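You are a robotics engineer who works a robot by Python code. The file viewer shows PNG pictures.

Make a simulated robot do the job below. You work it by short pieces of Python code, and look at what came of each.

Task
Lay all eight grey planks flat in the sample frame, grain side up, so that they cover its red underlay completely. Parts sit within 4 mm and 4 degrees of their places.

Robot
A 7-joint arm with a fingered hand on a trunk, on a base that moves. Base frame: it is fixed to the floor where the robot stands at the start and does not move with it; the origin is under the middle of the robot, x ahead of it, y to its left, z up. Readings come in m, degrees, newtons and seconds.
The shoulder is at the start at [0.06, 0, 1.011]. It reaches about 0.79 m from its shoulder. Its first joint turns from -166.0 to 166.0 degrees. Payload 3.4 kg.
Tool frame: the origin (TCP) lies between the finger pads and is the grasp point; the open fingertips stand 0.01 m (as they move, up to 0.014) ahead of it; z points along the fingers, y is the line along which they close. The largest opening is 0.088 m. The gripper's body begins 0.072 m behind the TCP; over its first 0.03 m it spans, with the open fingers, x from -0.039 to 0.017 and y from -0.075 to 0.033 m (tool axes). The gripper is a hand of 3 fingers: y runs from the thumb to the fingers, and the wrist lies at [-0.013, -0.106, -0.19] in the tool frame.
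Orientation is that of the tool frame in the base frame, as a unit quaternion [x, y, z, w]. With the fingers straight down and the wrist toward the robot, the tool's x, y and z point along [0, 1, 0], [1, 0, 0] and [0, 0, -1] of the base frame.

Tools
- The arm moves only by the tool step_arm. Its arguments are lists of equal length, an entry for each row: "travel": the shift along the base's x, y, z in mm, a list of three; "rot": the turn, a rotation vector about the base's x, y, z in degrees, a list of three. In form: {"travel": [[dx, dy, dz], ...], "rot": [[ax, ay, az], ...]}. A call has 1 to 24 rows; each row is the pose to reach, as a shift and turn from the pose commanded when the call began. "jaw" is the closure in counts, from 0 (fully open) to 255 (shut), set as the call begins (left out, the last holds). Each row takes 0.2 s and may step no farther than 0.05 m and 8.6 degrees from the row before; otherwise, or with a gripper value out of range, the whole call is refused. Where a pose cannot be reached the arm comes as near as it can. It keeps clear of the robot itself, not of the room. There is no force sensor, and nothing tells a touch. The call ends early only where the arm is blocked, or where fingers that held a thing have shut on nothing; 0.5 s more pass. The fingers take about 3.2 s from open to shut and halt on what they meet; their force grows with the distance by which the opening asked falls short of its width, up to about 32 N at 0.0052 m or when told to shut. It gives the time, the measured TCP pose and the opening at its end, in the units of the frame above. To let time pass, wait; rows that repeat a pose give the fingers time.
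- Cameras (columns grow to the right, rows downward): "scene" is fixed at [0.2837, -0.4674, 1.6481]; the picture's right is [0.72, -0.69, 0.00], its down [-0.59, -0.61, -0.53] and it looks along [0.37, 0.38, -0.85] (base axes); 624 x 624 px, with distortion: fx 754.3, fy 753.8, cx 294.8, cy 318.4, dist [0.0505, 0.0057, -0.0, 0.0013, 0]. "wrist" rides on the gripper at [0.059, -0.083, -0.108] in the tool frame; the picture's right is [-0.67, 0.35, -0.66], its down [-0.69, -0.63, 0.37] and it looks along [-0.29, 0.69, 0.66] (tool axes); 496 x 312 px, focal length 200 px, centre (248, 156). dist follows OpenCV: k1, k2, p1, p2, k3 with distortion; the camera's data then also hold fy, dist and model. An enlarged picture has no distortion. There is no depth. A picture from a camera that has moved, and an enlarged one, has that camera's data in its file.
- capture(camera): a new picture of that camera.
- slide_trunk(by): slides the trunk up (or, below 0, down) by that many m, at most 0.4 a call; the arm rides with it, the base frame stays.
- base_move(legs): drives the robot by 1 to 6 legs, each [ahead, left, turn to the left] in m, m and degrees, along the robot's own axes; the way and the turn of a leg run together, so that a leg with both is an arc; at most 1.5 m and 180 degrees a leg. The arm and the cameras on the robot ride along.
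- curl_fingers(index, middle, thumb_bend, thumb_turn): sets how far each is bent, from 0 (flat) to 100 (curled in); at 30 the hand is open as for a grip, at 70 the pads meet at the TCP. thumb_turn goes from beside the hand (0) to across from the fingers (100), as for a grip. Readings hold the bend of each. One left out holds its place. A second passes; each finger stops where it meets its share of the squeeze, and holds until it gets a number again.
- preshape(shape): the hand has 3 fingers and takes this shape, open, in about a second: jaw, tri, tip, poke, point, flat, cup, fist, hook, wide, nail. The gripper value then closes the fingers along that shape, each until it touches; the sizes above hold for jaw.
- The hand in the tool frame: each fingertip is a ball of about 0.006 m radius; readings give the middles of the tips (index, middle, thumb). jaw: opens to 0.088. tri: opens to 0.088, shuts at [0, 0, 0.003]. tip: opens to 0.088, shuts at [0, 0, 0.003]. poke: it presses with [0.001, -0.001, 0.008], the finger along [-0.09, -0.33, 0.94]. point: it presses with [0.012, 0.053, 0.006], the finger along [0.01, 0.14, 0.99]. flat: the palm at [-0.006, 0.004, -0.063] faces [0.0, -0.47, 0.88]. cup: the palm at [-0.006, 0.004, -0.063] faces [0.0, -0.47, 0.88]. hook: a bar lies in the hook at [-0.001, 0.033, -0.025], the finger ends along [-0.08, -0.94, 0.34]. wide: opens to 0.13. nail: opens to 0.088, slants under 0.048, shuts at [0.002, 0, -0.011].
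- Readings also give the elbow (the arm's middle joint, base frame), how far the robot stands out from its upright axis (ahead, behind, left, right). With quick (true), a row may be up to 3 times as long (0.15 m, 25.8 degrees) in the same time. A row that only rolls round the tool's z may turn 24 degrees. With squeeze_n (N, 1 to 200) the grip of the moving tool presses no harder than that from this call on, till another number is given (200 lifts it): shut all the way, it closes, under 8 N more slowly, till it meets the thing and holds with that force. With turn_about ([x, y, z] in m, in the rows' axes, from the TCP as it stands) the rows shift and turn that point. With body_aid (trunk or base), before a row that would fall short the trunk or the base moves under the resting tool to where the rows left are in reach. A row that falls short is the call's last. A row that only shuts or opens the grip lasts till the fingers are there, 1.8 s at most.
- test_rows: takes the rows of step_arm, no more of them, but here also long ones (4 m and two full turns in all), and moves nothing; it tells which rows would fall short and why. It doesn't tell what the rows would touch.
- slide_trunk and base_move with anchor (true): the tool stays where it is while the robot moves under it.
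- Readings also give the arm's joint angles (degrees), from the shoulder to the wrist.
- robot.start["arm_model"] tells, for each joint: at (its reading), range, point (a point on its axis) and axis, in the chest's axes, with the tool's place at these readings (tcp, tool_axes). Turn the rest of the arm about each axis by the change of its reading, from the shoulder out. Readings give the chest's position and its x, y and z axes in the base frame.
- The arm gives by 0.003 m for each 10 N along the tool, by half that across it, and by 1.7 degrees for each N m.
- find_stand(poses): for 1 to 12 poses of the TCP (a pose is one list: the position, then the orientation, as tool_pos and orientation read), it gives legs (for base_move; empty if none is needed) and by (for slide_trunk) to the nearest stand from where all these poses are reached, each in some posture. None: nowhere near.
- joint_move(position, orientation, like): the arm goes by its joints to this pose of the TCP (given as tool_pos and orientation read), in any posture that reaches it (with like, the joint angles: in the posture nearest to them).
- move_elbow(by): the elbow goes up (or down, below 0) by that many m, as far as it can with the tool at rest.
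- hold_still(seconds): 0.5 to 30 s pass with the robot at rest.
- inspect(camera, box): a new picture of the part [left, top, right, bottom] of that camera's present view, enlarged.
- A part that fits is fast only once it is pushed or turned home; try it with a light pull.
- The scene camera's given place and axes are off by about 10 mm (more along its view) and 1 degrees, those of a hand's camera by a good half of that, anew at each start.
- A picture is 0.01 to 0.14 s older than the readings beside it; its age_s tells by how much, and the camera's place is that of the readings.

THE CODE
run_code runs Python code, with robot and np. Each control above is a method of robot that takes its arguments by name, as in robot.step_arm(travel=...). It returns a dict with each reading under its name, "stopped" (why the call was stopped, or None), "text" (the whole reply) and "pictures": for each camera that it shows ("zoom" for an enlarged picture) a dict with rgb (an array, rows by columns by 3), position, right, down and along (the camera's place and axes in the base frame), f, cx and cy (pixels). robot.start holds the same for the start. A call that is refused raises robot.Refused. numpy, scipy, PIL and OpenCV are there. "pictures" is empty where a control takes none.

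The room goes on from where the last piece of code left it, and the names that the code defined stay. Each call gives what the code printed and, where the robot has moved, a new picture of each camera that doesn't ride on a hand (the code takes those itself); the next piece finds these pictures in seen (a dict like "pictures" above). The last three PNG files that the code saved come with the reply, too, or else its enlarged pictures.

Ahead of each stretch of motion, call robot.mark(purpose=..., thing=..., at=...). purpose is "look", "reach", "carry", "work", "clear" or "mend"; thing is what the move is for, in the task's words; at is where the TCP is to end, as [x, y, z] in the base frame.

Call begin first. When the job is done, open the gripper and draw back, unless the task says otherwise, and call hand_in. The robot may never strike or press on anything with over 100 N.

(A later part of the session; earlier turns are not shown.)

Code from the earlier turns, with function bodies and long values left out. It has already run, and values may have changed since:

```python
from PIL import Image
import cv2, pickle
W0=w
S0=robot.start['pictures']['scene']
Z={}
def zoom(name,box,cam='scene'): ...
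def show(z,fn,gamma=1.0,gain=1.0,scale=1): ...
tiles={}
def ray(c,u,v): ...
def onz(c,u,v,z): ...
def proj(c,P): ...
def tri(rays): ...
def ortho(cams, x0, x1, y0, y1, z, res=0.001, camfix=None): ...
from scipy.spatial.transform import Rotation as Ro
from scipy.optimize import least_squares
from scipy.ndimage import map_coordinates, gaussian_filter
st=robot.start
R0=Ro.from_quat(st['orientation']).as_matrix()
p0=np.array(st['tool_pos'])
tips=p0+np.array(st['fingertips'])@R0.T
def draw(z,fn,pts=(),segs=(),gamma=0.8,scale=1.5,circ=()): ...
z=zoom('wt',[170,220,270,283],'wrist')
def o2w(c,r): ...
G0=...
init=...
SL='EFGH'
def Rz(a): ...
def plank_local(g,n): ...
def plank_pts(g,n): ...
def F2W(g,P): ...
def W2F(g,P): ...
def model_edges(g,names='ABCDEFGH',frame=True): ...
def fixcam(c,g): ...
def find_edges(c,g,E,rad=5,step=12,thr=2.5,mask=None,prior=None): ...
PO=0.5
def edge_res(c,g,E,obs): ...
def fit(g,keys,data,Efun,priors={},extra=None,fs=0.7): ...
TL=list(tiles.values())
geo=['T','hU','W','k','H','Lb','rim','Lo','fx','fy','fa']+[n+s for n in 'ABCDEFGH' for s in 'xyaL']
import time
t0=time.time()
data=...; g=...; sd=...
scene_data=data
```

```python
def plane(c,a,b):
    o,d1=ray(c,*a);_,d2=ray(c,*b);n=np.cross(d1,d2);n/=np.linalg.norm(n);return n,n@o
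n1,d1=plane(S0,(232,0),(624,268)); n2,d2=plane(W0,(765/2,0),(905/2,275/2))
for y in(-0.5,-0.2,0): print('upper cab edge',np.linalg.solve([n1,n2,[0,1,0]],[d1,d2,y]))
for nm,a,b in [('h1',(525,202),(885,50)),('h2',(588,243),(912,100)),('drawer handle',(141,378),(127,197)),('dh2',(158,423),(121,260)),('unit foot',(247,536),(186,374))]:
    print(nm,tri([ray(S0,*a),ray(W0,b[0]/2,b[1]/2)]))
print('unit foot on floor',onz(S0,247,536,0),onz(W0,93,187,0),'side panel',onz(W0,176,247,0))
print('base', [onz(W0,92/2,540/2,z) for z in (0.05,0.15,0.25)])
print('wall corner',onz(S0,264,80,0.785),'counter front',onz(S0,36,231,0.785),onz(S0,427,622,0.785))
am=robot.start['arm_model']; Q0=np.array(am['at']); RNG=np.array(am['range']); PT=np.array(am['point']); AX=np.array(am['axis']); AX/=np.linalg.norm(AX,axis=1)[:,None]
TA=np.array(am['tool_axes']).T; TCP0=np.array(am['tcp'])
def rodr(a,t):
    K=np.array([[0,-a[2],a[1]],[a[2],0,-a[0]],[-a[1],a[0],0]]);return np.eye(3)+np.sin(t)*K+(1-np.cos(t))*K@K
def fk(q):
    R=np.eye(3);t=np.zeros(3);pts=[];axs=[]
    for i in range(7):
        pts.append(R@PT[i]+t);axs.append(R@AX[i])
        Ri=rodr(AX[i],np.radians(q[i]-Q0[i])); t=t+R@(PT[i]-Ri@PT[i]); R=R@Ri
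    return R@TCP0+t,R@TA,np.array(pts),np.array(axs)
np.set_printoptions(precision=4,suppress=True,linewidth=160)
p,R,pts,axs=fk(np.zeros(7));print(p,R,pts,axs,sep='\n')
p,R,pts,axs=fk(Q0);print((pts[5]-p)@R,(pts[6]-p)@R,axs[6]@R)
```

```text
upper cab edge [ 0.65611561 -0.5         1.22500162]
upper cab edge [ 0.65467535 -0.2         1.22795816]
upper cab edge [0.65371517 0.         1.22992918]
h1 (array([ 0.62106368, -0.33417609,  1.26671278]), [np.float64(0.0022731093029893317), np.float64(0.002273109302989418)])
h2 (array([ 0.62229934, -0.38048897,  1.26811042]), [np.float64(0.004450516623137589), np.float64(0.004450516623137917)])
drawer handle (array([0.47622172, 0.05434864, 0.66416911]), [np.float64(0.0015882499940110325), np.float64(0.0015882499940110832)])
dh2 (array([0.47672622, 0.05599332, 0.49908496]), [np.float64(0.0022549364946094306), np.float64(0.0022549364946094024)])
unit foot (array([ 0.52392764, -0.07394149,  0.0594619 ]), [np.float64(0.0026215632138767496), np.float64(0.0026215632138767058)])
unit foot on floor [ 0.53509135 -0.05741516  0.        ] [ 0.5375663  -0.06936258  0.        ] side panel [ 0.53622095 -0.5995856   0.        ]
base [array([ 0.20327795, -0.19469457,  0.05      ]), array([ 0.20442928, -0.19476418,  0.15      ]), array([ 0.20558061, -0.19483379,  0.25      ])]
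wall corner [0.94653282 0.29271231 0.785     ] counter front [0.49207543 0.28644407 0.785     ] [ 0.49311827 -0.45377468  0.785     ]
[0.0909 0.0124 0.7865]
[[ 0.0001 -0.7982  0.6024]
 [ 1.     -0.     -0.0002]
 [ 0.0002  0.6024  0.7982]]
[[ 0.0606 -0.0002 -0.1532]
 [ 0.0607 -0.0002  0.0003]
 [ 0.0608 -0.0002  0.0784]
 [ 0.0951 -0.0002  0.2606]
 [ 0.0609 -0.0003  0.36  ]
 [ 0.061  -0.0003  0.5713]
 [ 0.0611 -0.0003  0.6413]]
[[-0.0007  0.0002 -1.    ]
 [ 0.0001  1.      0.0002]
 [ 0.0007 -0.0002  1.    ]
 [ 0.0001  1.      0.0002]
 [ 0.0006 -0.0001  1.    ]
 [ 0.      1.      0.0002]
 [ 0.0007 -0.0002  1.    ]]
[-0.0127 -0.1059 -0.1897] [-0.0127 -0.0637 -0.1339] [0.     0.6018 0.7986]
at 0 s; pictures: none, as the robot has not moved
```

```python
print([onz(W0,u/2,v/2,0.2) for u,v in [(0,462),(50,485),(85,515),(90,570),(55,622)]])
RD=np.array([[0,1,0],[1,0,0],[0,0,-1.]]).T
def Rt(psi,tilt=0,tdir=None):
    # yaw psi (deg); tilt (deg) raises the side that lies toward heading tdir (default: frame's far side)
    td=g['fa'] if tdir is None else np.radians(tdir)
    ax=np.array([np.sin(td),-np.cos(td),0])
    return rodr(ax,np.radians(tilt))@Rz(np.radians(psi))@RD
def slot(g,n,gap=None):
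    row={'D':0,'F':0,'B':1,'G':1,'A':2,'H':2,'C':3,'E':3}[n]
    gp=(g['H']-4*g['W'])/5; x=gp+g['W']/2+row*(g['W']+gp)
    a,b=['DF','BG','AH','CE'][row]; sl=g['Lb']-g['k']*x-g[a+'L']-g[b+'L']
    y=-(sl/3.2+g[a+'L']/2) if n==a else -(2*sl/3.2+g[a+'L']+g[b+'L']/2)
    return np.array([x,y,g['hU']+g['T']])
def vtest(poses,shift):
    tr=[list((np.array(p)-shift-p0)*1000) for p,R in poses]; ro=[list(Ro.from_matrix(R@RD.T).as_rotvec(degrees=True)) for p,R in poses]
    return robot.test_rows(travel=tr,rot=ro)['text']
for sh in ([0.21,-0.02,0.0],[0.21,-0.02,0.06]):
  for n in 'EHG':
    for sg in (1,-1):
        a=np.array([g[n+'x'],g[n+'y'],0.797]); b=F2W(g,slot(g,n))
        ps=[(a+[0,0,0.05],Rt(0)),(a,Rt(0))]+[(a+(b-a)*t+[0,0,0.04],Rt((sg*180-1.3)*t)) for t in np.linspace(0,1,9)]+[(b,Rt(sg*180-1.3,6))]
        print(sh,n,sg,vtest(ps,np.array(sh)))
```

```text
[array([ 0.2323, -0.0148,  0.2   ]), array([ 0.2377, -0.0878,  0.2   ]), array([ 0.227 , -0.1586,  0.2   ]), array([ 0.1736, -0.2258,  0.2   ]), array([ 0.1084, -0.2423,  0.2   ])]
[0.21, -0.02, 0.0] E 1 every row is in reach
fingertips at the last pose, as now bent (base frame): [[0.43, -0.002, 0.793], [0.43, 0.012, 0.792], [0.529, 0.001, 0.805]]
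[0.21, -0.02, 0.0] E -1 every row is in reach
fingertips at the last pose, as now bent (base frame): [[0.43, -0.002, 0.793], [0.43, 0.012, 0.792], [0.529, 0.001, 0.805]]
[0.21, -0.02, 0.0] H 1 every row is in reach
fingertips at the last pose, as now bent (base frame): [[0.384, -0.055, 0.793], [0.384, -0.041, 0.792], [0.483, -0.053, 0.805]]
[0.21, -0.02, 0.0] H -1 every row is in reach
fingertips at the last pose, as now bent (base frame): [[0.384, -0.055, 0.793], [0.384, -0.041, 0.792], [0.483, -0.053, 0.805]]
[0.21, -0.02, 0.0] G 1 every row is in reach
fingertips at the last pose, as now bent (base frame): [[0.34, -0.044, 0.793], [0.339, -0.03, 0.792], [0.438, -0.042, 0.805]]
[0.21, -0.02, 0.0] G -1 every row is in reach
fingertips at the last pose, as now bent (base frame): [[0.34, -0.044, 0.793], [0.339, -0.03, 0.792], [0.438, -0.042, 0.805]]
[0.21, -0.02, 0.06] E 1 every row is in reach
fingertips at the last pose, as now bent (base frame): [[0.43, -0.002, 0.733], [0.43, 0.012, 0.732], [0.529, 0.001, 0.745]]
[0.21, -0.02, 0.06] E -1 every row is in reach
fingertips at the last pose, as now bent (base frame): [[0.43, -0.002, 0.733], [0.43, 0.012, 0.732], [0.529, 0.001, 0.745]]
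[0.21, -0.02, 0.06] H 1 every row is in reach
fingertips at the last pose, as now bent (base frame): [[0.384, -0.055, 0.733], [0.384, -0.041, 0.732], [0.483, -0.053, 0.745]]
[0.21, -0.02, 0.06] H -1 every row is in reach
fingertips at the last pose, as now bent (base frame): [[0.384, -0.055, 0.733], [0.384, -0.041, 0.732], [0.483, -0.053, 0.745]]
[0.21, -0.02, 0.06] G 1 every row is in reach
fingertips at the last pose, as now bent (base frame): [[0.34, -0.044, 0.733], [0.339, -0.03, 0.732], [0.438, -0.042, 0.745]]
[0.21, -0.02, 0.06] G -1 every row is in reach
fingertips at the last pose, as now bent (base frame): [[0.34, -0.044, 0.733], [0.339, -0.03, 0.732], [0.438, -0.042, 0.745]]
at 0 s; pictures: scene
```

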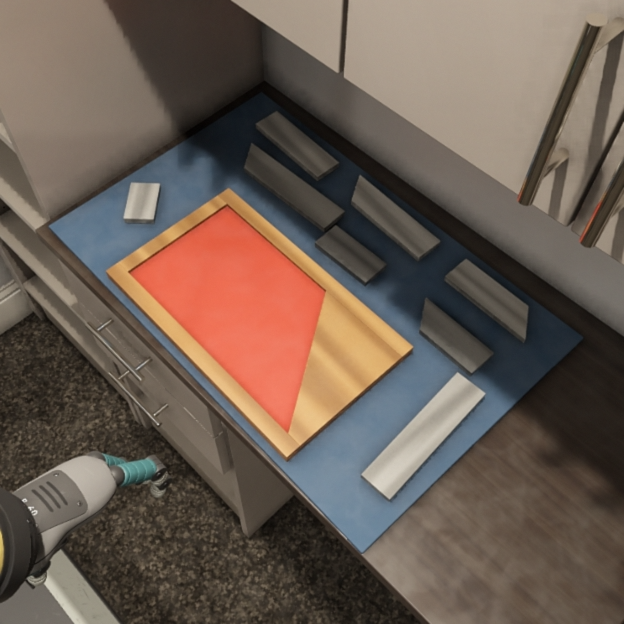

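```python
sh=np.array([0.21,-0.02,0])
ps=[]
for n,pa,pb in [('C',43,89),('A',-3,-1),('B',1,-1),('D',-88,-1),('F',-1,-1)]:
    a=np.array([g[n+'x'],g[n+'y'],0.797]); b=F2W(g,slot(g,n))
    ps+=[(a+[0,0,0.05],Rt(pa)),(a,Rt(pa)),(b+[0,0,.03],Rt(pb,8)),(b,Rt(pb,10))]
t=vtest(ps,sh);print(t)
V={}; last=robot.start
def wview(name,n=3):
    cs=[]
    for i in range(n):
        for j in range(n):
            box=[round(i*496/n),round(j*312/n),round((i+1)*496/n),round((j+1)*312/n)]
            cs.append(robot.inspect(camera='wrist',box=box)['pictures']['zoom'])
    full=robot.capture(camera='wrist')['pictures']['wrist']
    for c in cs+[full]:
        c['tp']=np.array(last['tool_pos']);c['tR']=Ro.from_quat(last['orientation']).as_matrix();c['vid']=name
    V[name]=dict(tiles=cs,full=full,rd={k:v for k,v in last.items() if k!='pictures'})
    return V[name]
wview('v0_')
def rep(r):
    global last; last=r
    print('t',r['t'],'stopped',r['stopped'],'pos',r['tool_pos'],'rot',(Ro.from_quat(r['orientation'])*Ro.from_matrix(RD).inv()).as_euler('zyx',degrees=True).round(2),'w',r['width'],'\n q',r['joint angles'],'elbow',r['elbow'],'chest',r['chest position'],'\n tips',r['fingertips'])
if t.startswith('every'):
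    robot.mark(purpose='reach',thing='shortest grey plank',at=[0.51,-0.275,1.099])
    r=robot.base_move(legs=[[0.21,-0.02,0]]);last=r;print(r['text'])
    v=wview('v1_'); show(v['full'],'a.png',scale=2)
```

```text
would fall short: row 11, 12, 13, 15, 16, 17, 19, 20 (row 11: joint 4 at its end (1 is at the shoulder); short by 0.018 m and 1.0 degrees; the last pose is in reach with the trunk moved by -0.4 m; with body_aid the robot looks for a place from which the rows are in reach)
fingertips at the last pose, as now bent (base frame): [[0.391, -0.095, 0.807], [0.392, -0.109, 0.806], [0.294, -0.098, 0.791]]
at 0 s; pictures: scene, 065_zoom.png, 066_zoom.png, 067_zoom.png
```

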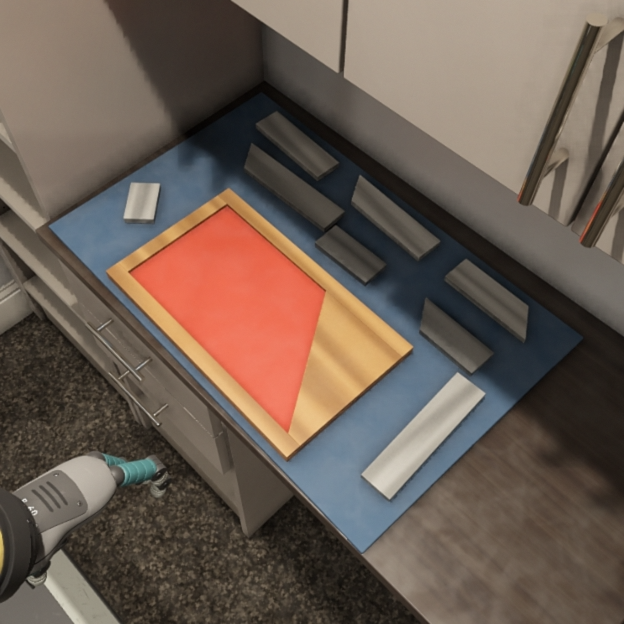

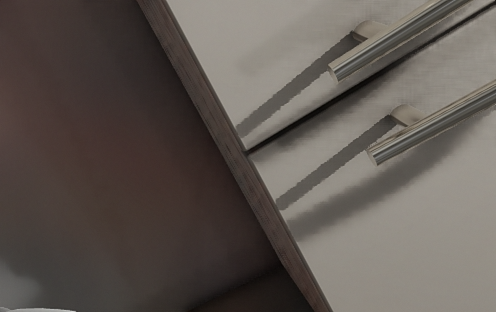

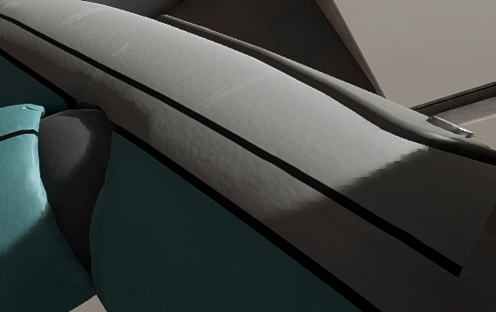

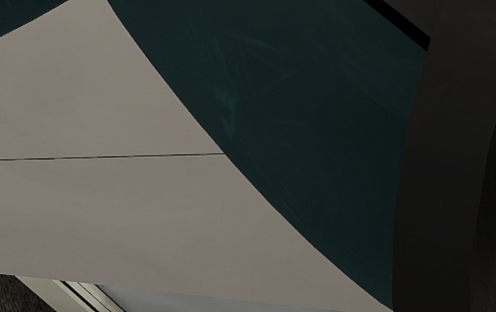

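```python
for q4 in (2,10,15,20,30,40,130,140,147):
    q=np.zeros(7);q[3]=q4;_,_,pts,_=fk(q);print(q4,np.linalg.norm(pts[5]-pts[1]).round(4),end='; ')
WR=np.array([-0.0127,-0.1059,-0.1897])
plan=[('C',43,89,0),('E',-3,179,6),('A',-3,-1,10),('H',-1,179,10),('B',1,-1,10),('G',1,179,10),('D',-88,-1,5),('F',-1,-1,5)]
Wp={}
for n,pa,pb,ti in plan:
    Wp[n+'pick']=np.array([g[n+'x'],g[n+'y'],0.797])+Rt(pa)@WR
    Wp[n+'put']=F2W(g,slot(g,n))+[0,0,0.004]+Rt(pb,ti)@WR
print();print({k:v.round(3) for k,v in Wp.items()})
A_=np.array(list(Wp.values()));res=[]
for bx in np.arange(0.1,0.221,0.01):
  for by in np.arange(-0.2,0.2,0.01):
    for dz in np.arange(-0.1,0.101,0.02):
        S=np.array([bx+0.06,by,1.011+dz]);d=np.linalg.norm(A_-S,axis=1);d2=np.linalg.norm(A_+[0,0,.03]-S,axis=1)
        res.append((max(d.max(),d2.max()),min(d.min(),d2.min()),bx,by,dz))
res=np.array(res)
for mx in (0.55,0.56,0.565,0.57,0.575):
    r_=res[res[:,0]<mx];print(mx,r_[r_[:,1].argmax()])
```

```text
2 0.5721; 10 0.5748; 15 0.5751; 20 0.5743; 30 0.5694; 40 0.5603; 130 0.3069; 140 0.264; 147 0.233; 
{'Cpick': array([0.559, 0.137, 0.987]), 'Cput': array([ 0.701, -0.013,  0.995]), 'Epick': array([ 0.76 , -0.065,  0.987]), 'Eput': array([ 0.773, -0.007,  1.005]), 'Apick': array([0.765, 0.137, 0.987]), 'Aput': array([0.507, 0.044, 0.973]), 'Hpick': array([ 0.667, -0.259,  0.987]), 'Hput': array([ 0.713, -0.06 ,  1.01 ]), 'Bpick': array([ 0.672, -0.075,  0.987]), 'Bput': array([0.463, 0.07 , 0.973]), 'Gpick': array([0.697, 0.073, 0.987]), 'Gput': array([ 0.668, -0.05 ,  1.01 ]), 'Dpick': array([ 0.63 , -0.206,  0.987]), 'Dput': array([0.432, 0.026, 0.985]), 'Fpick': array([ 0.756, -0.251,  0.987]), 'Fput': array([ 0.429, -0.13 ,  0.985])}
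0.55 [ 0.5433  0.2021  0.21   -0.05    0.1   ]
0.56 [ 0.5574  0.2101  0.19   -0.05    0.08  ]
0.565 [ 0.5615  0.2182  0.19   -0.05    0.1   ]
0.57 [ 0.5667  0.2187  0.18   -0.05    0.08  ]
0.575 [ 0.5707  0.2264  0.18   -0.05    0.1   ]
at 0 s; pictures: none, as the robot has not moved
```

```python
sh=np.array([0.195,-0.075,0]); ok=True
def seq(items):
    ps=[]
    for n,pa,pb,ti in items:
        a=np.array([g[n+'x'],g[n+'y'],0.797]); b=F2W(g,slot(g,n))
        ps+=[(a+[0,0,0.04],Rt(pa)),(a,Rt(pa)),(b+[0,0,.03],Rt(pb,ti)),(b,Rt(pb,ti))]
        if abs(pb)>150: ps+=[(b+[0.05,0,.05],Rt(90))]
    return ps
for it in (plan[:2],plan[2:4],plan[4:6]):
    ps=[]
    for p,R in seq(it):
        if ps and Ro.from_matrix(R@ps[-1][1].T).magnitude()>2.6: ps.append(((p+ps[-1][0])/2+[0,0,.02],Rt(90)))
        ps.append((p,R))
    t=vtest(ps,sh);print(t); ok&=t.startswith('every')
if ok:
    robot.mark(purpose='reach',thing='shortest grey plank',at=[0.495,-0.33,1.099])
    r=robot.base_move(legs=[[0.195,-0.075,0]]);last=r;print(r['text'])
    v=wview('v1_'); show(v['full'],'a.png',scale=2)
```

```text
every row is in reach
fingertips at the last pose, as now bent (base frame): [[0.539, 0.106, 0.849], [0.553, 0.107, 0.848], [0.544, 0.007, 0.85]]
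every row is in reach
fingertips at the last pose, as now bent (base frame): [[0.493, 0.053, 0.849], [0.507, 0.054, 0.848], [0.498, -0.046, 0.85]]
every row is in reach
fingertips at the last pose, as now bent (base frame): [[0.449, 0.063, 0.849], [0.463, 0.064, 0.848], [0.454, -0.036, 0.85]]
t: 1.9
tool_pos: [0.4983, -0.3299, 1.0972]
orientation: [0.706, 0.708, 0.0, 0.0]
width: 0.0877
shape: jaw
bend: [30.0, 30.0, 30.0, 97.0]
fingertips: [[0.0048, 0.0488, 0.0023], [-0.0094, 0.0487, 0.0028], [0.0004, -0.051, 0.0017]]
joint angles: [46.3, -10.6, -14.7, 103.7, 31.2, 69.9, -67.7]
elbow: [0.24, -0.0694, 1.2755]
trunk travel left (down, up): [-0.484, 0.106]
robot x, y, heading: [0.1979, -0.074, 0.1]
stands out: [0.364, 0.274, 0.269, 0.313]
chest position: [0.1963, -0.0743, 1.0111]
chest axes: [[1.0, 0.0015, 0.0006], [-0.0015, 1.0, -0.0001], [-0.0006, 0.0001, 1.0]]
at 2 s; pictures: scene, a.png
```

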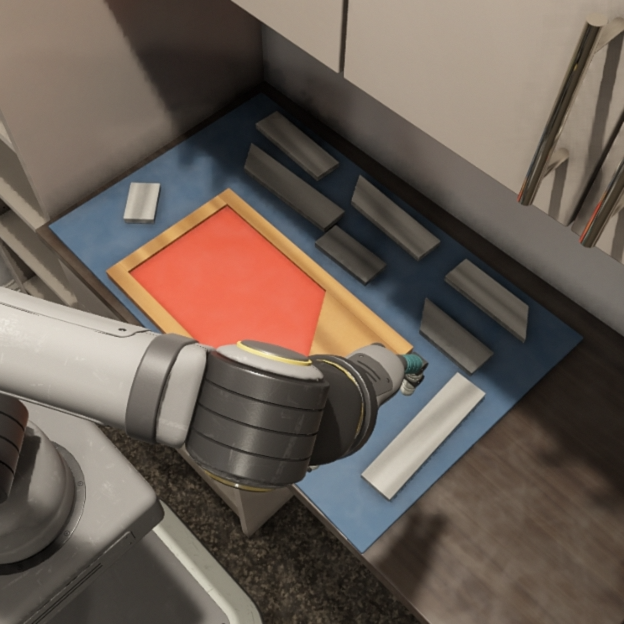

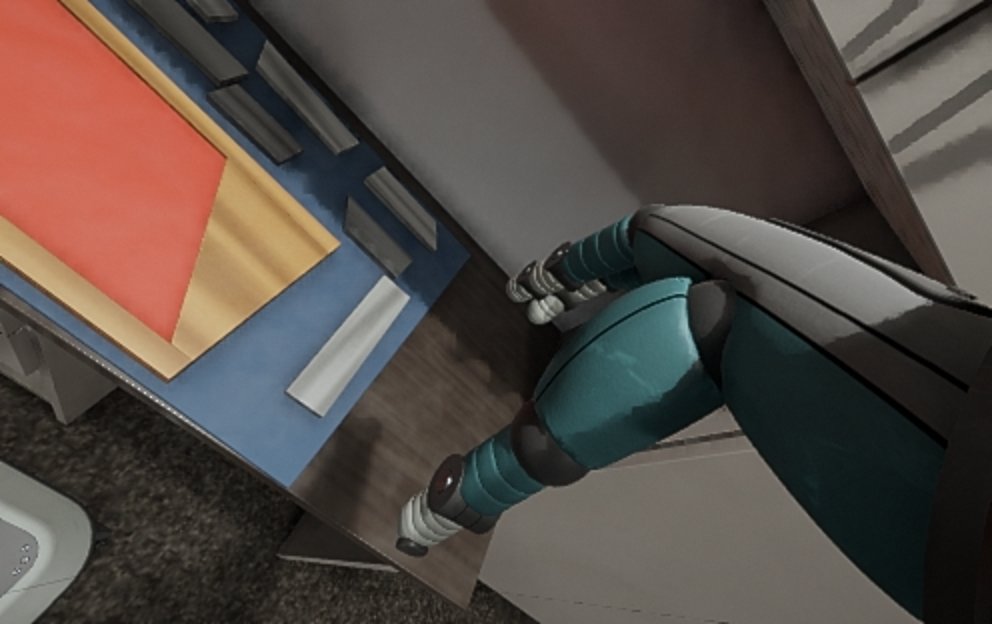

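```python
from scipy.spatial.transform import Slerp
cp=np.array([0.4982,-0.329,1.0985]); cR=Rt(0.05)
LOG=[]
def path(wps,vmax=0.04,wmax=8.0,blend=0.25,ease=2,nmin=2):
    # wps: list of (p,R); smooth, eased rows from the commanded pose
    P=[cp]+[np.array(p,float) for p,R in wps]; Rs=[cR]+[R for p,R in wps]
    d=[max(np.linalg.norm(P[i+1]-P[i])/vmax,np.degrees(Ro.from_matrix(Rs[i+1]@Rs[i].T).magnitude())/wmax,1e-3) for i in range(len(wps))]
    s=np.concatenate([[0],np.cumsum(d)]); S=s[-1]; P=np.array(P); sl=Slerp(s,Ro.from_matrix(Rs))
    for N in range(nmin,200):
        v=np.array([min(1,(i+0.7)/ease,(N-i-0.4)/ease) for i in range(N)]) if ease else np.ones(N)
        if v.sum()>=S: break
    u=np.cumsum(v)/v.sum()*S; u[-1]=S; out=[]
    lin=lambda x:np.array([np.interp(x,s,P[:,k]) for k in range(3)])
    for x in u:
        p=lin(x)
        for i in range(1,len(s)-1):
            h=blend*2*min(d[i-1],d[i])/2
            if abs(x-s[i])<h:
                t=(x-s[i]+h)/(2*h); p=(1-t)**2*lin(s[i]-h)+2*t*(1-t)*P[i]+t*t*lin(s[i]+h)
        out.append((p,sl(min(x,S)).as_matrix()))
    return out
def rows(ps): return dict(travel=[[float(x) for x in (p-cp)*1000] for p,R in ps],rot=[[float(x) for x in Ro.from_matrix(R@cR.T).as_rotvec(degrees=True)] for p,R in ps])
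def run(ps,**kw):
    global cp,cR
    while ps:
        n=len(ps) if len(ps)<=24 else (len(ps)+1)//2 if len(ps)<=48 else 24
        part,ps=ps[:n],ps[n:]
        t=robot.test_rows(**rows(part))['text']
        if not t.startswith('every'): raise RuntimeError(t)
        r=robot.step_arm(**rows(part),**kw); kw={}
        cp,cR=part[-1][0].copy(),part[-1][1].copy(); rep(r)
        er=np.array(r['tool_pos'])-cp; ea=(Ro.from_quat(r['orientation'])*Ro.from_matrix(cR).inv()).as_rotvec(degrees=True)
        print(' read-cmd mm',(er*1000).round(1),'deg',ea.round(2))
        LOG.append((cp.copy(),cR.copy(),{k:v for k,v in r.items() if k!='pictures'}))
        if r['stopped']: raise RuntimeError(r['text'])
    return r
def look(name,n=3):
    v=wview(name,n)
    v['cp']=cp.copy();v['cR']=cR.copy()
    return v
V['v1_']['cp']=cp.copy();V['v1_']['cR']=cR.copy()
tg=np.array([g['Cx']-0.004,g['Cy']-0.006,0.845])
robot.mark(purpose='reach',thing='shortest grey plank',at=[g['Cx'],g['Cy'],0.798])
run(path([([0.60,0.0,0.93],Rt(22)),(tg,Rt(43.3))]))
v=look('v2_'); draw(fixcam(v['full'],g),'a.png',segs=[e[:2] for e in model_edges(g).values()],scale=2.5)
```

```text
t 7.0 stopped None pos [0.626, 0.2134, 0.8454] rot [43.48 -0.17 -0.2 ] w 0.0877 
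 q [-18.4, 22.3, 17.5, 115.8, -1.5, 6.4, -9.5] elbow [0.3754, -0.0218, 1.2373] chest [0.1972, -0.0727, 1.0098] 
 tips [[0.0048, 0.0488, 0.0023], [-0.0094, 0.0487, 0.0028], [0.0004, -0.051, 0.0017]]
 read-cmd mm [2.4 0.4 0.4] deg [-0.2  -0.16  0.18]
at 7 s; pictures: scene, a.png
```

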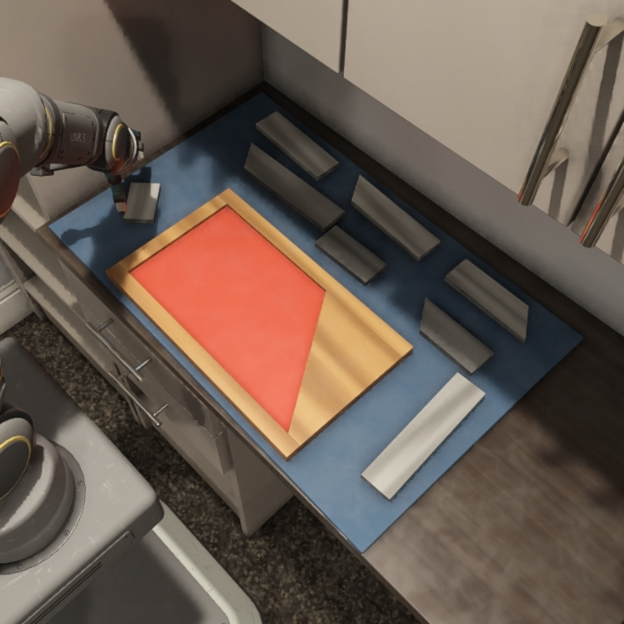

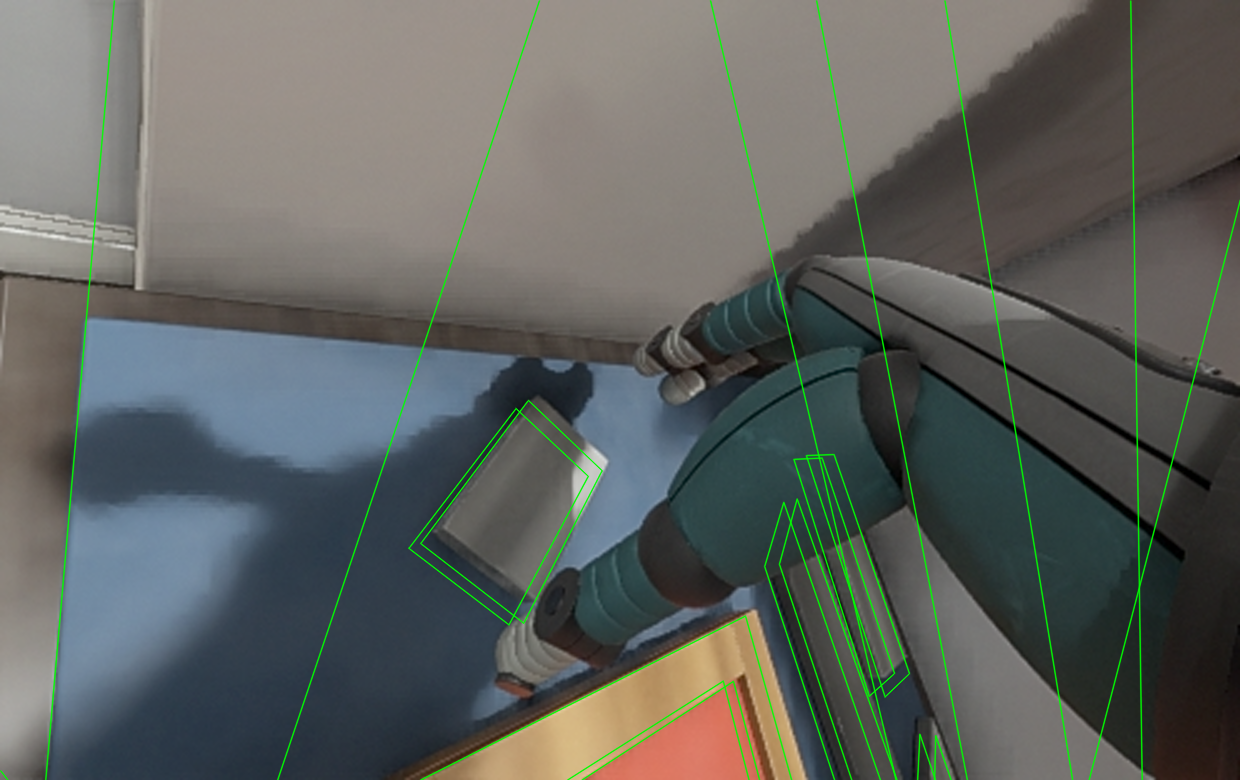

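```python
_draw=draw
def clipseg(c,A,B):
    ts=np.linspace(0,1,200); Q=A+ts[:,None]*(B-A); ok=(Q-c['position'])@c['along']>0.02
    if ok.sum()<2: return None
    Q=Q[ok]; uv=proj(c,Q); ok=(np.abs(uv-300)<1500).all(1)
    return (Q[ok][0],Q[ok][-1]) if ok.sum()>1 else None
def draw(z,fn,segs=(),**k): return _draw(z,fn,segs=[s for s in (clipseg(z,A,B) for A,B in segs) if s],**k)
def handmask(v):
    m=np.zeros((312,496),np.uint8)
    poly=np.array([(790,255),(830,248),(1000,295),(1240,365),(1240,780),(1100,780),(990,660),(900,530),(800,580),(720,615),(660,600),(630,540),(690,440),(780,360)])/2.5
    cv2.fillPoly(m,[poly.astype(np.int32)],1)
    c=v['full']; tp=c['tp']+np.array(v['rd']['fingertips'])@c['tR'].T; uv=proj(fixcam(dict(c,vid=None),g),tp)
    for q,b,r_ in zip(uv,[(315,115),(320,140),(268,222)],(11,11,16)):
        cv2.line(m,tuple(int(x) for x in q),b,1,2*r_)
    return m
def maskfun(v):
    m=handmask(v); F=v['full']
    def f(c,C):
        u=(C[:,0]-c['cx'])/c['f']*F['f']+F['cx']; w_=(C[:,1]-c['cy'])/c['f']*F['f']+F['cy']
        return m[np.clip(w_,0,311).astype(int),np.clip(u,0,495).astype(int)]>0
    return f
def vkeys(n): return [n+str(i) for i in range(6)]
def pnp(name,P,uv):
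    ks=vkeys(name)
    def f(x):
        gg=dict(g);gg.update(zip(ks,x));return np.concatenate([(proj(fixcam(V[name]['full'],gg),np.array(P))-np.array(uv)).ravel(),x/0.02])
    s=least_squares(f,np.zeros(6));g.update(zip(ks,s.x));print(name,s.x,s.fun.round(1))
E=model_edges(g); c_=lambda k:E[k][0]
pnp('v0_',[c_('Ot3'),c_('Ot0'),c_('Ot1'),c_('Ot2'),c_('It2')],np.array([(84,25),(264,7),(452,213),(369,294),(369,272)])/2)
pnp('v1_',[c_('Ot1'),c_('Ot2'),c_('It1'),c_('It2'),c_('Dt0'),c_('Dt3'),c_('Ft2')],np.array([(341,243),(168,378),(228,157),(171,343),(409,296),(386,276),(438,248)])/2)
pnp('v2_',[c_('Ct3'),c_('Ct0'),c_('Ct2'),c_('Ot0'),c_('It0')],np.array([(539,396),(608,461),(443,527),(755,609),(743,676)])/2.5)
def vfit(name,Efun,rads=(6,3),keys=None,pri=None,verbose=True):
    global g
    v=V[name];mf=maskfun(v); ks=vkeys(name)
    for k in ks: g.setdefault(k,0.)
    for rad in rads:
        E=Efun(g); data=[(c,find_edges(c,g,E,rad,mask=mf)) for c in v['tiles']]; data=[d for d in data if d[1]]
        g,sd,s=fit(g,keys or ks,data,Efun,priors=pri or {k:(0,0.01) for k in ks},fs=max(0.7,rad/4))
    v['data']=data
    if verbose: print(name,'n',len(s.fun),'rms',np.sqrt(np.mean(s.fun**2)).round(2),'x',(s.x*1000).round(1),'sd',(np.array(list(sd.values()))*1000).round(2))
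for n in ('v0_','v1_','v2_'): vfit(n,model_edges)
v=V['v2_'];draw(fixcam(v['tiles'][4],g),'a.png',segs=[e[:2] for e in model_edges(g).values()],scale=2)
tp=cp+np.array(last['fingertips'])@cR.T; print(proj(S0,tp))
z=zoom('h2',[75,125,179,229]); draw(z,'b.png',circ=tp,gamma=0.6)
```

```text
v0_ [-0.007  -0.0059  0.0033  0.0137  0.0057  0.0056] [ 0.5 -0.3 -0.8 -0.2  0.1  0.4  0.6  0.2 -0.6  0.2 -0.3 -0.3  0.2  0.7  0.3  0.3]
v1_ [-0.0079  0.0005  0.0052  0.0065  0.012  -0.004 ] [-0.2  0.1  0.4 -0.2 -0.2 -0.3 -0.2  0.1  0.9  0.5 -0.5 -0.9 -0.3  1.  -0.4  0.   0.3  0.3  0.6 -0.2]
v2_ [-0.0067 -0.0037 -0.001   0.0252 -0.0042  0.0156] [ 0.6 -0.6  1.6  1.1 -1.2  0.4 -0.6  0.2 -0.  -1.2 -0.3 -0.2 -0.   1.3 -0.2  0.8]
v0_ n 435 rms 0.6 x [-12.6   5.7   0.3   1.2  -9.2 -11.2] sd [0.36 0.77 0.59 1.23 0.74 1.07]
v1_ n 453 rms 0.56 x [-10.9   2.1   3.8   5.2  -0.3  -5.9] sd [0.39 0.36 0.79 0.94 1.78 0.54]
v2_ n 196 rms 0.84 x [ -7.   -4.4  -4.7  34.2 -34.   16.3] sd [0.17 0.13 0.28 2.5  1.11 1.07]
[[134.9244 158.4156]
 [144.7841 159.0913]
 [126.6754 211.7903]]
at 7 s; pictures: a.png, b.png
```

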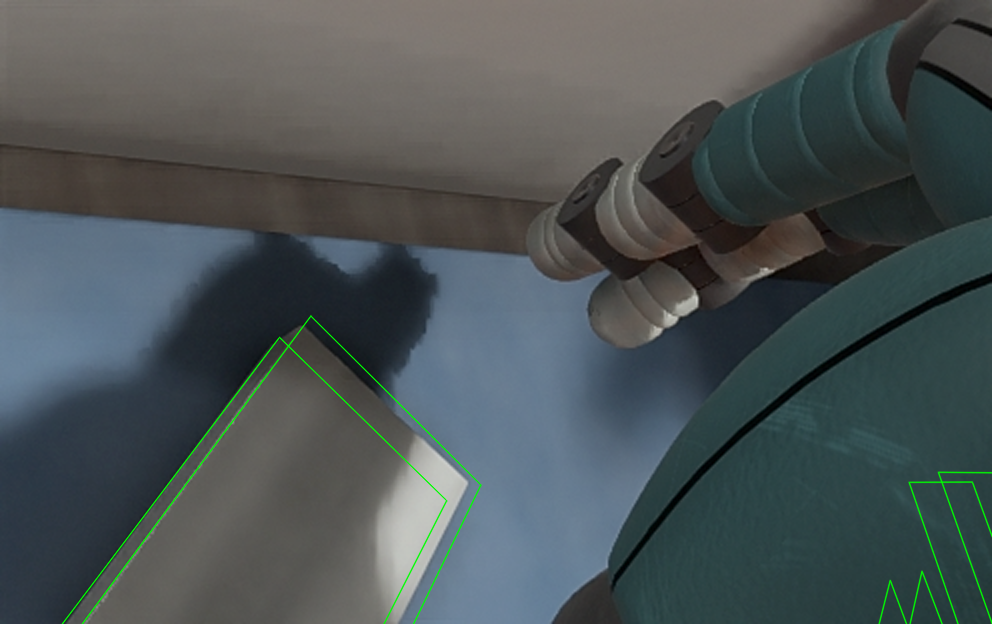

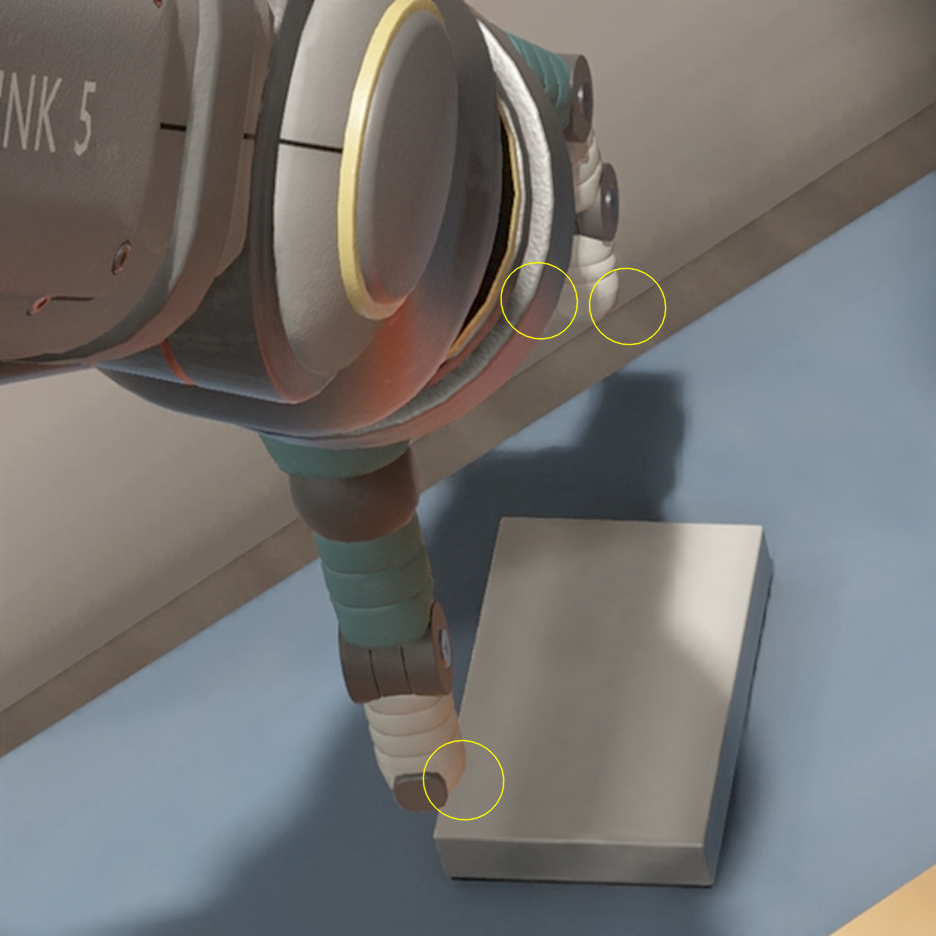

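```python
TIPS0=np.array(robot.start['fingertips'])
def toolpose(g,name):
    c=V[name]['full']; dV=Ro.from_rotvec([g.get(name+str(i),0) for i in (3,4,5)]).as_matrix()
    return c['tp']+np.array([g.get(name+str(i),0) for i in range(3)]), dV@c['tR']
for k in ('wf','wt'): Z[k].update(tp=V['v0_']['full']['tp'],tR=V['v0_']['full']['tR'],vid='v0_')
tipobs=[('wf','v0_',0,(245/2,341/2),3),('wf','v0_',1,(346/2,453/2),3),('wt','v0_',2,(405/2,406/2),5),
        ('hand','v0_',1,(703/1.5,629/1.5),4),('h2','v2_',2,(419/1.5,760/1.5),3),('h2','v2_',1,(579/1.5,289/1.5),3)]
cor=[('v2_',k,np.array(q)/2.5) for k,q in zip(['Ct3','Ct0','Ct2','Ot0','It0'],[(539,396),(608,461),(443,527),(755,609),(743,676)])]
EW=3.
def extra(gg):
    r=[]
    for zn,vn,i,q,s in tipobs:
        p,R=toolpose(gg,vn); r+=list((proj(fixcam(Z[zn],gg),p+R@np.array(V[vn]['rd']['fingertips'][i]))-q)/s)
    if cor:
        E=model_edges(gg)
        for vn,k,q in cor: r+=list((proj(fixcam(V[vn]['full'],gg),E[k][0])-q)/0.5)
    for vn in BV:
        if 'cp' in V[vn]:
            p,R=toolpose(gg,vn); r+=list((p-V[vn]['cp']-[gg['c0'],gg['c1'],gg['c2']])/0.001)+list(Ro.from_matrix(R@V[vn]['cR'].T).as_rotvec()/0.004)
    return np.array(r)*EW
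g.update(c0=0.,c1=0.,c2=0.)
BV=['v0_','v1_','v2_']
def bundle(use):
    global g
    pri={}
    for i in range(3):
        pri[f's{i}']=(0,0.01/EW);pri[f's{i+3}']=(0,0.015/EW);pri[f'w{i}']=(0,0.005/EW);pri[f'w{i+3}']=(0,0.009/EW);pri[f'c{i}']=(0,0.002/EW)
        for n in BV: pri[n+str(i)]=(0,0.001/EW);pri[n+str(i+3)]=(0,0.002/EW)
    keys=geo+['zm','hF']+list(pri)
    data=scene_data+sum([V[n]['data'] for n in use],[])
    g,sd,s=fit(g,keys,data,model_edges,priors=pri,extra=extra)
    print('rms',np.sqrt(np.mean(s.fun**2)),s.nfev); return sd
for n in BV: g.update({k:0. for k in vkeys(n)})
bundle(['v0_','v1_'])
for it in range(2):
    for n in BV:
        v=V[n];mf=maskfun(v);E=model_edges(g);v['data']=[d for d in [(c,find_edges(c,g,E,3,mask=mf,thr=2)) for c in v['tiles']] if d[1]]
    cor=[]; sd=bundle(BV)
for k in sd: print(k,round(np.degrees(g[k]),2) if k[-1] in 'a345' else round(g[k]*1000,2),'(%.2f)'%(sd[k]*1000*EW),end=' | ')
print();print((extra(g)/EW).round(1))
v=V['v2_'];draw(fixcam(v['tiles'][4],g),'a.png',segs=[e[:2] for e in model_edges(g).values()],scale=2,circ=toolpose(g,'v2_')[0]+TIPS0@toolpose(g,'v2_')[1].T)
draw(fixcam(v['full'],g),'b.png',segs=[e[:2] for e in model_edges(g).values()],scale=2.5)
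```

```text
rms 0.40705436621626157 15
rms 0.37858717692564603 9
rms 0.37627591735509697 9
T 9.66 (0.12) | hU 10.44 (0.37) | W 44.24 (0.12) | k 666.59 (2.12) | H 180.58 (0.41) | Lb 330.81 (0.61) | rim 21.49 (0.08) | Lo 373.39 (0.65) | fx 545.2 (0.81) | fy 127.97 (0.78) | fa -1.37 (2.10) | Ax 888.75 (1.31) | Ay 144.29 (1.15) | Aa -3.38 (3.17) | AL 149.21 (0.45) | Bx 793.94 (1.19) | By -63.15 (0.87) | Ba 0.66 (4.28) | BL 99.15 (0.34) | Cx 641.89 (0.98) | Cy 220.32 (0.93) | Ca -46.82 (6.24) | CL 69.3 (0.34) | Dx 660.76 (1.20) | Dy -316.63 (0.83) | Da -87.67 (2.22) | DL 189.0 (0.54) | Ex 883.9 (1.39) | Ey -60.45 (1.00) | Ea 176.63 (2.92) | EL 154.05 (0.44) | Fx 879.54 (1.59) | Fy -245.11 (0.99) | Fa -1.33 (2.96) | FL 124.05 (0.41) | Gx 819.19 (1.18) | Gy 86.88 (0.99) | Ga -178.54 (2.71) | GL 184.1 (0.49) | Hx 789.46 (1.38) | Hy -252.71 (0.89) | Ha 178.7 (3.68) | HL 104.59 (0.42) | zm 773.33 (1.05) | hF 16.04 (0.35) | s0 8.32 (1.31) | s3 0.09 (1.56) | w0 -5.04 (0.45) | w3 -0.05 (2.11) | c0 0.74 (0.85) | v0_0 0.59 (0.72) | v0_3 0.02 (1.46) | v1_0 -0.09 (0.69) | v1_3 -0.01 (1.45) | v2_0 -0.77 (0.79) | v2_3 0.05 (1.63) | s1 -6.4 (1.28) | s4 0.31 (1.49) | w1 0.47 (0.50) | w4 0.51 (1.55) | c1 -0.24 (0.86) | v0_1 0.2 (0.77) | v0_4 -0.02 (1.58) | v1_1 0.02 (0.71) | v1_4 0.03 (1.53) | v2_1 -0.09 (0.79) | v2_4 0.05 (1.56) | s2 -1.84 (1.76) | s5 -0.08 (1.89) | w2 5.07 (0.65) | w5 0.33 (2.22) | c2 -0.32 (0.86) | v0_2 -0.07 (0.77) | v0_5 0.01 (1.46) | v1_2 0.57 (0.74) | v1_5 -0.02 (1.35) | v2_2 -0.4 (0.73) | v2_5 -0.03 (1.48) | 
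[ 0.2 -0.   0.  -0.  -1.5  0.2 -0.1 -0.   0.3 -0.1  1.  -1.  -0.7 -0.6 -0.4 -0.1  0.1  0.4  0.9  0.6  0.3 -0.6 -0.5  0.7]
at 7 s; pictures: a.png, b.png
```

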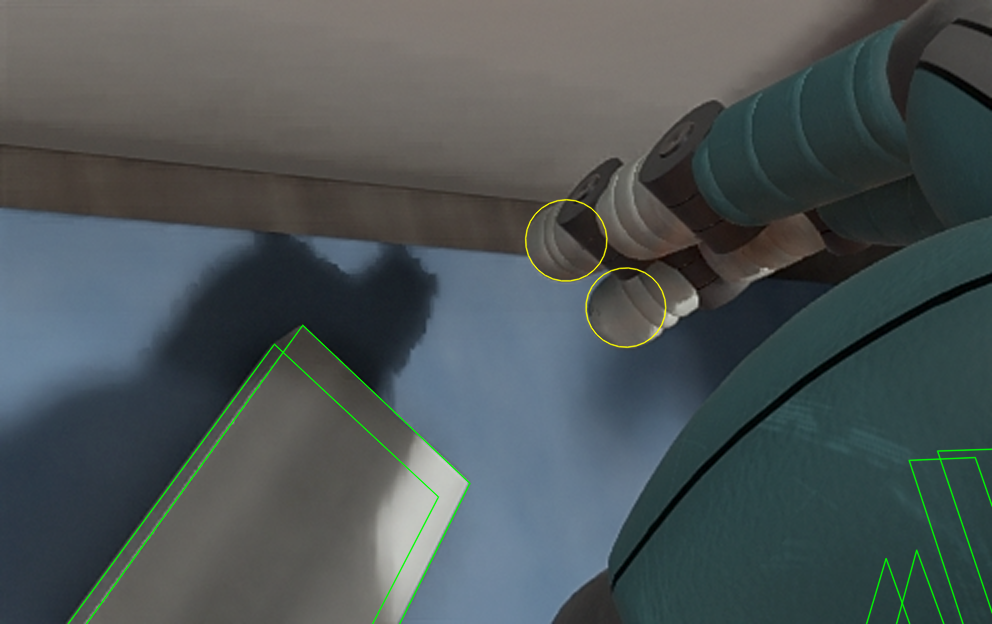

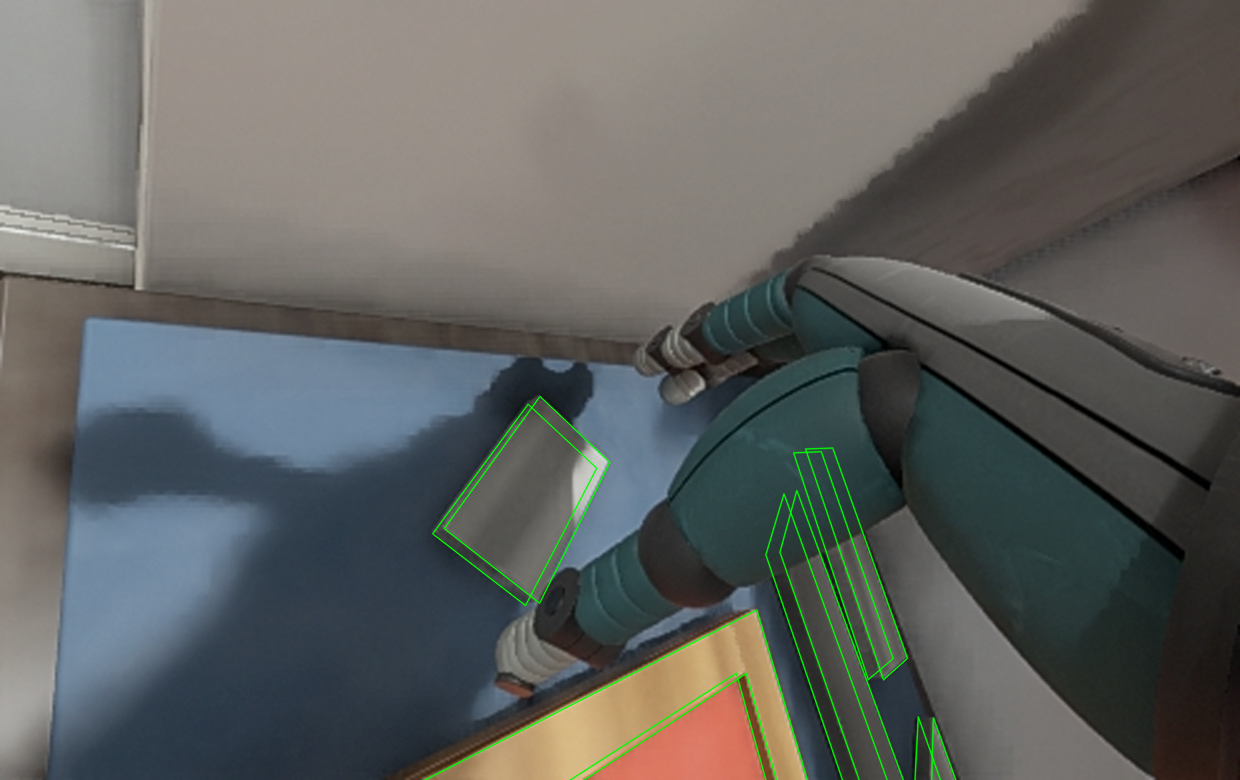

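```python
Sf=fixcam(S0,g); print('side wall',onz(Sf,264,80,0.771),onz(Sf,36,231,0.771),onz(fixcam(V['v2_']['full'],g),400/2.5,315/2.5,0.771))
pt,Rt_=toolpose(g,'v2_'); off=pt-cp; offR=Rt_@cR.T; print(off,Ro.from_matrix(offR).as_rotvec(degrees=True))
Rg=Rt(np.degrees(g['Ca'])+90)
tg=np.array([g['Cx'],g['Cy'],g['zm']+0.019])-Rg@[-0.001,-0.0005,0]
robot.mark(purpose='reach',thing='shortest grey plank',at=[float(tg[0]),float(tg[1]),0.786])
run(path([(tg-off+[0,0,0.015],offR.T@Rg),(tg-off,offR.T@Rg)],vmax=0.02),jaw=28)
v=look('v3_'); 
def vinit(name):
    c=V[name]['full']; p=cp+off; R=offR@cR
    g.update(zip(vkeys(name),np.concatenate([0.7*(p-c['tp']),0.4*Ro.from_matrix(R@c['tR'].T).as_rotvec()])))
def vpri(name): return {k:(g[k],0.001/EW if i<3 else 0.002/EW) for i,k in enumerate(vkeys(name))}
vinit('v3_'); vfit('v3_',model_edges,rads=(7,4,3),pri=vpri('v3_'))
pt,R_=toolpose(g,'v3_'); print('true-cmd',(pt-cp)*1000,Ro.from_matrix(R_@cR.T).as_rotvec(degrees=True))
print('C in tool',(plank_pts(g,'C')-pt)@R_*1000)
draw(fixcam(v['full'],g),'a.png',segs=[e[:2] for e in model_edges(g).values()],scale=2.5,circ=pt+np.array(last['fingertips'])@R_.T)
```

```text
side wall [0.9588 0.2954 0.771 ] [0.4997 0.2919 0.771 ] [0.603  0.2991 0.771 ]
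[0.0017 0.0004 0.    ] [-0.1441 -0.1133  0.154 ]
t 8.4 stopped None pos [0.6407, 0.2202, 0.7947] rot [43.08  0.21  0.09] w 0.0793 
 q [-21.6, 33.0, 13.9, 111.0, -2.7, 0.5, -9.4] elbow [0.4116, -0.0036, 1.213] chest [0.1972, -0.0727, 1.0098] 
 tips [[0.0053, 0.0455, 0.0039], [-0.0091, 0.0448, 0.0028], [-0.0004, -0.0458, 0.0033]]
 read-cmd mm [ 0.8 -0.8  2.4] deg [-0.05  0.1   0.05]
v3_ n 144 rms 0.57 x [ 1.   0.9 -0.7 -0.6 -2.   0.7] sd [0.27 0.3  0.17 0.61 0.53 0.65]
true-cmd [1.8005 0.1044 1.6307] [-0.0875 -0.0164  0.0837]
C in tool [[-22.8165  34.2497  10.9059]
 [-22.9016 -35.048   10.9445]
 [ 21.3337 -35.1023  11.0276]
 [ 21.4189  34.1954  10.989 ]]
at 8 s; pictures: scene, a.png
```

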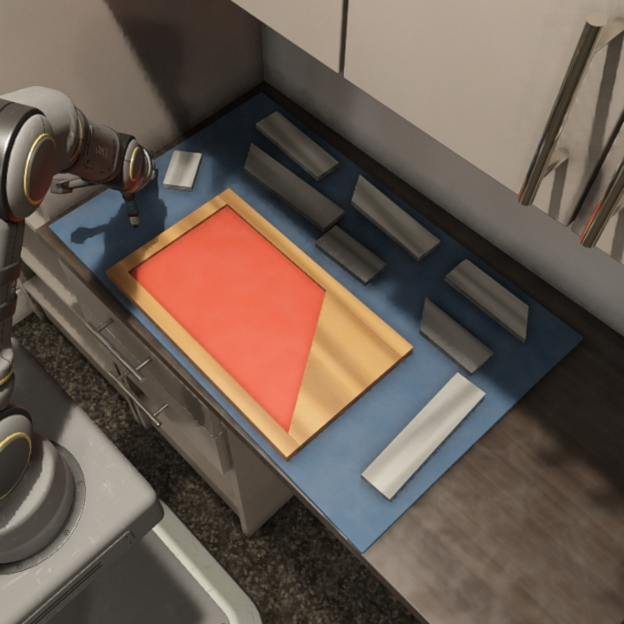

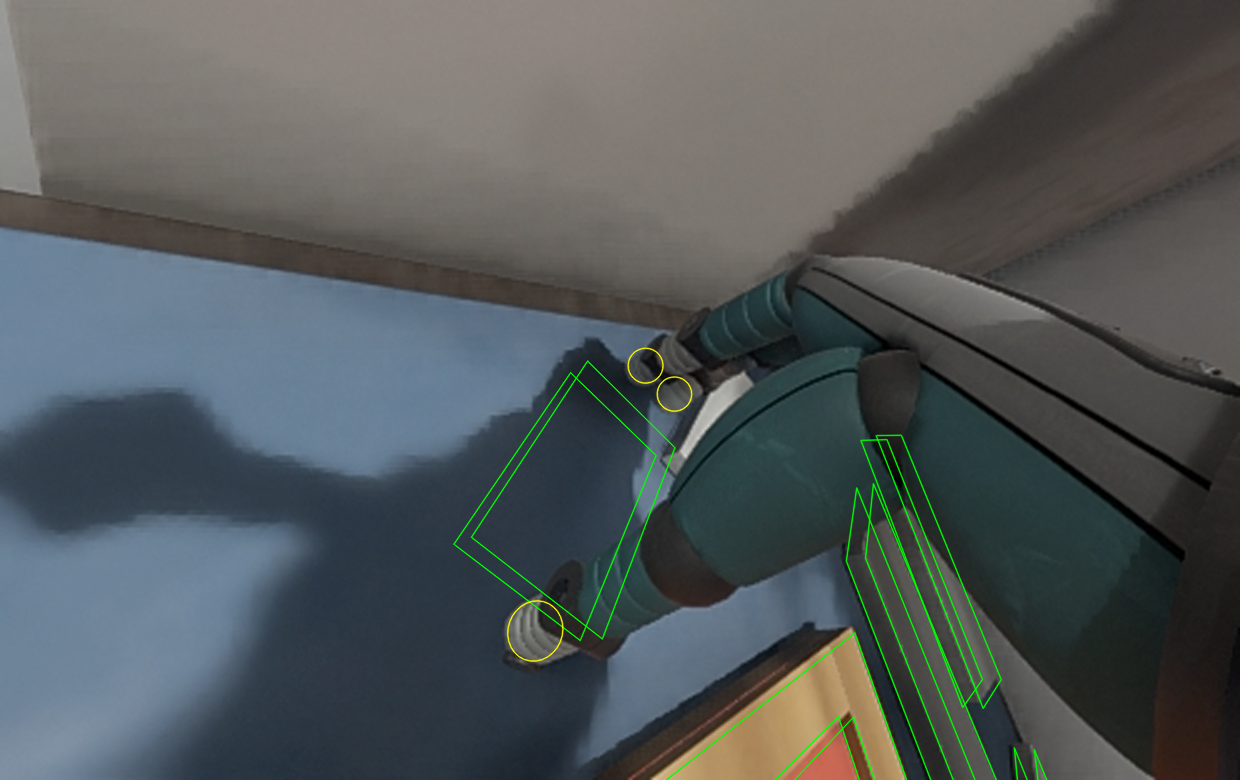

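```python
z=zoom('C2',[115,130,219,234]); draw(fixcam(z,g),'a.png',segs=[e[:2] for e in model_edges(g).values()],circ=pt+np.array(last['fingertips'])@R_.T,gamma=0.65)
draw(fixcam(seen['scene'],g),'b.png',segs=[e[:2] for k,e in model_edges(g).items() if k[1]=='t'],scale=2,gamma=0.7)
```

```text
at 8 s; pictures: a.png, b.png
```

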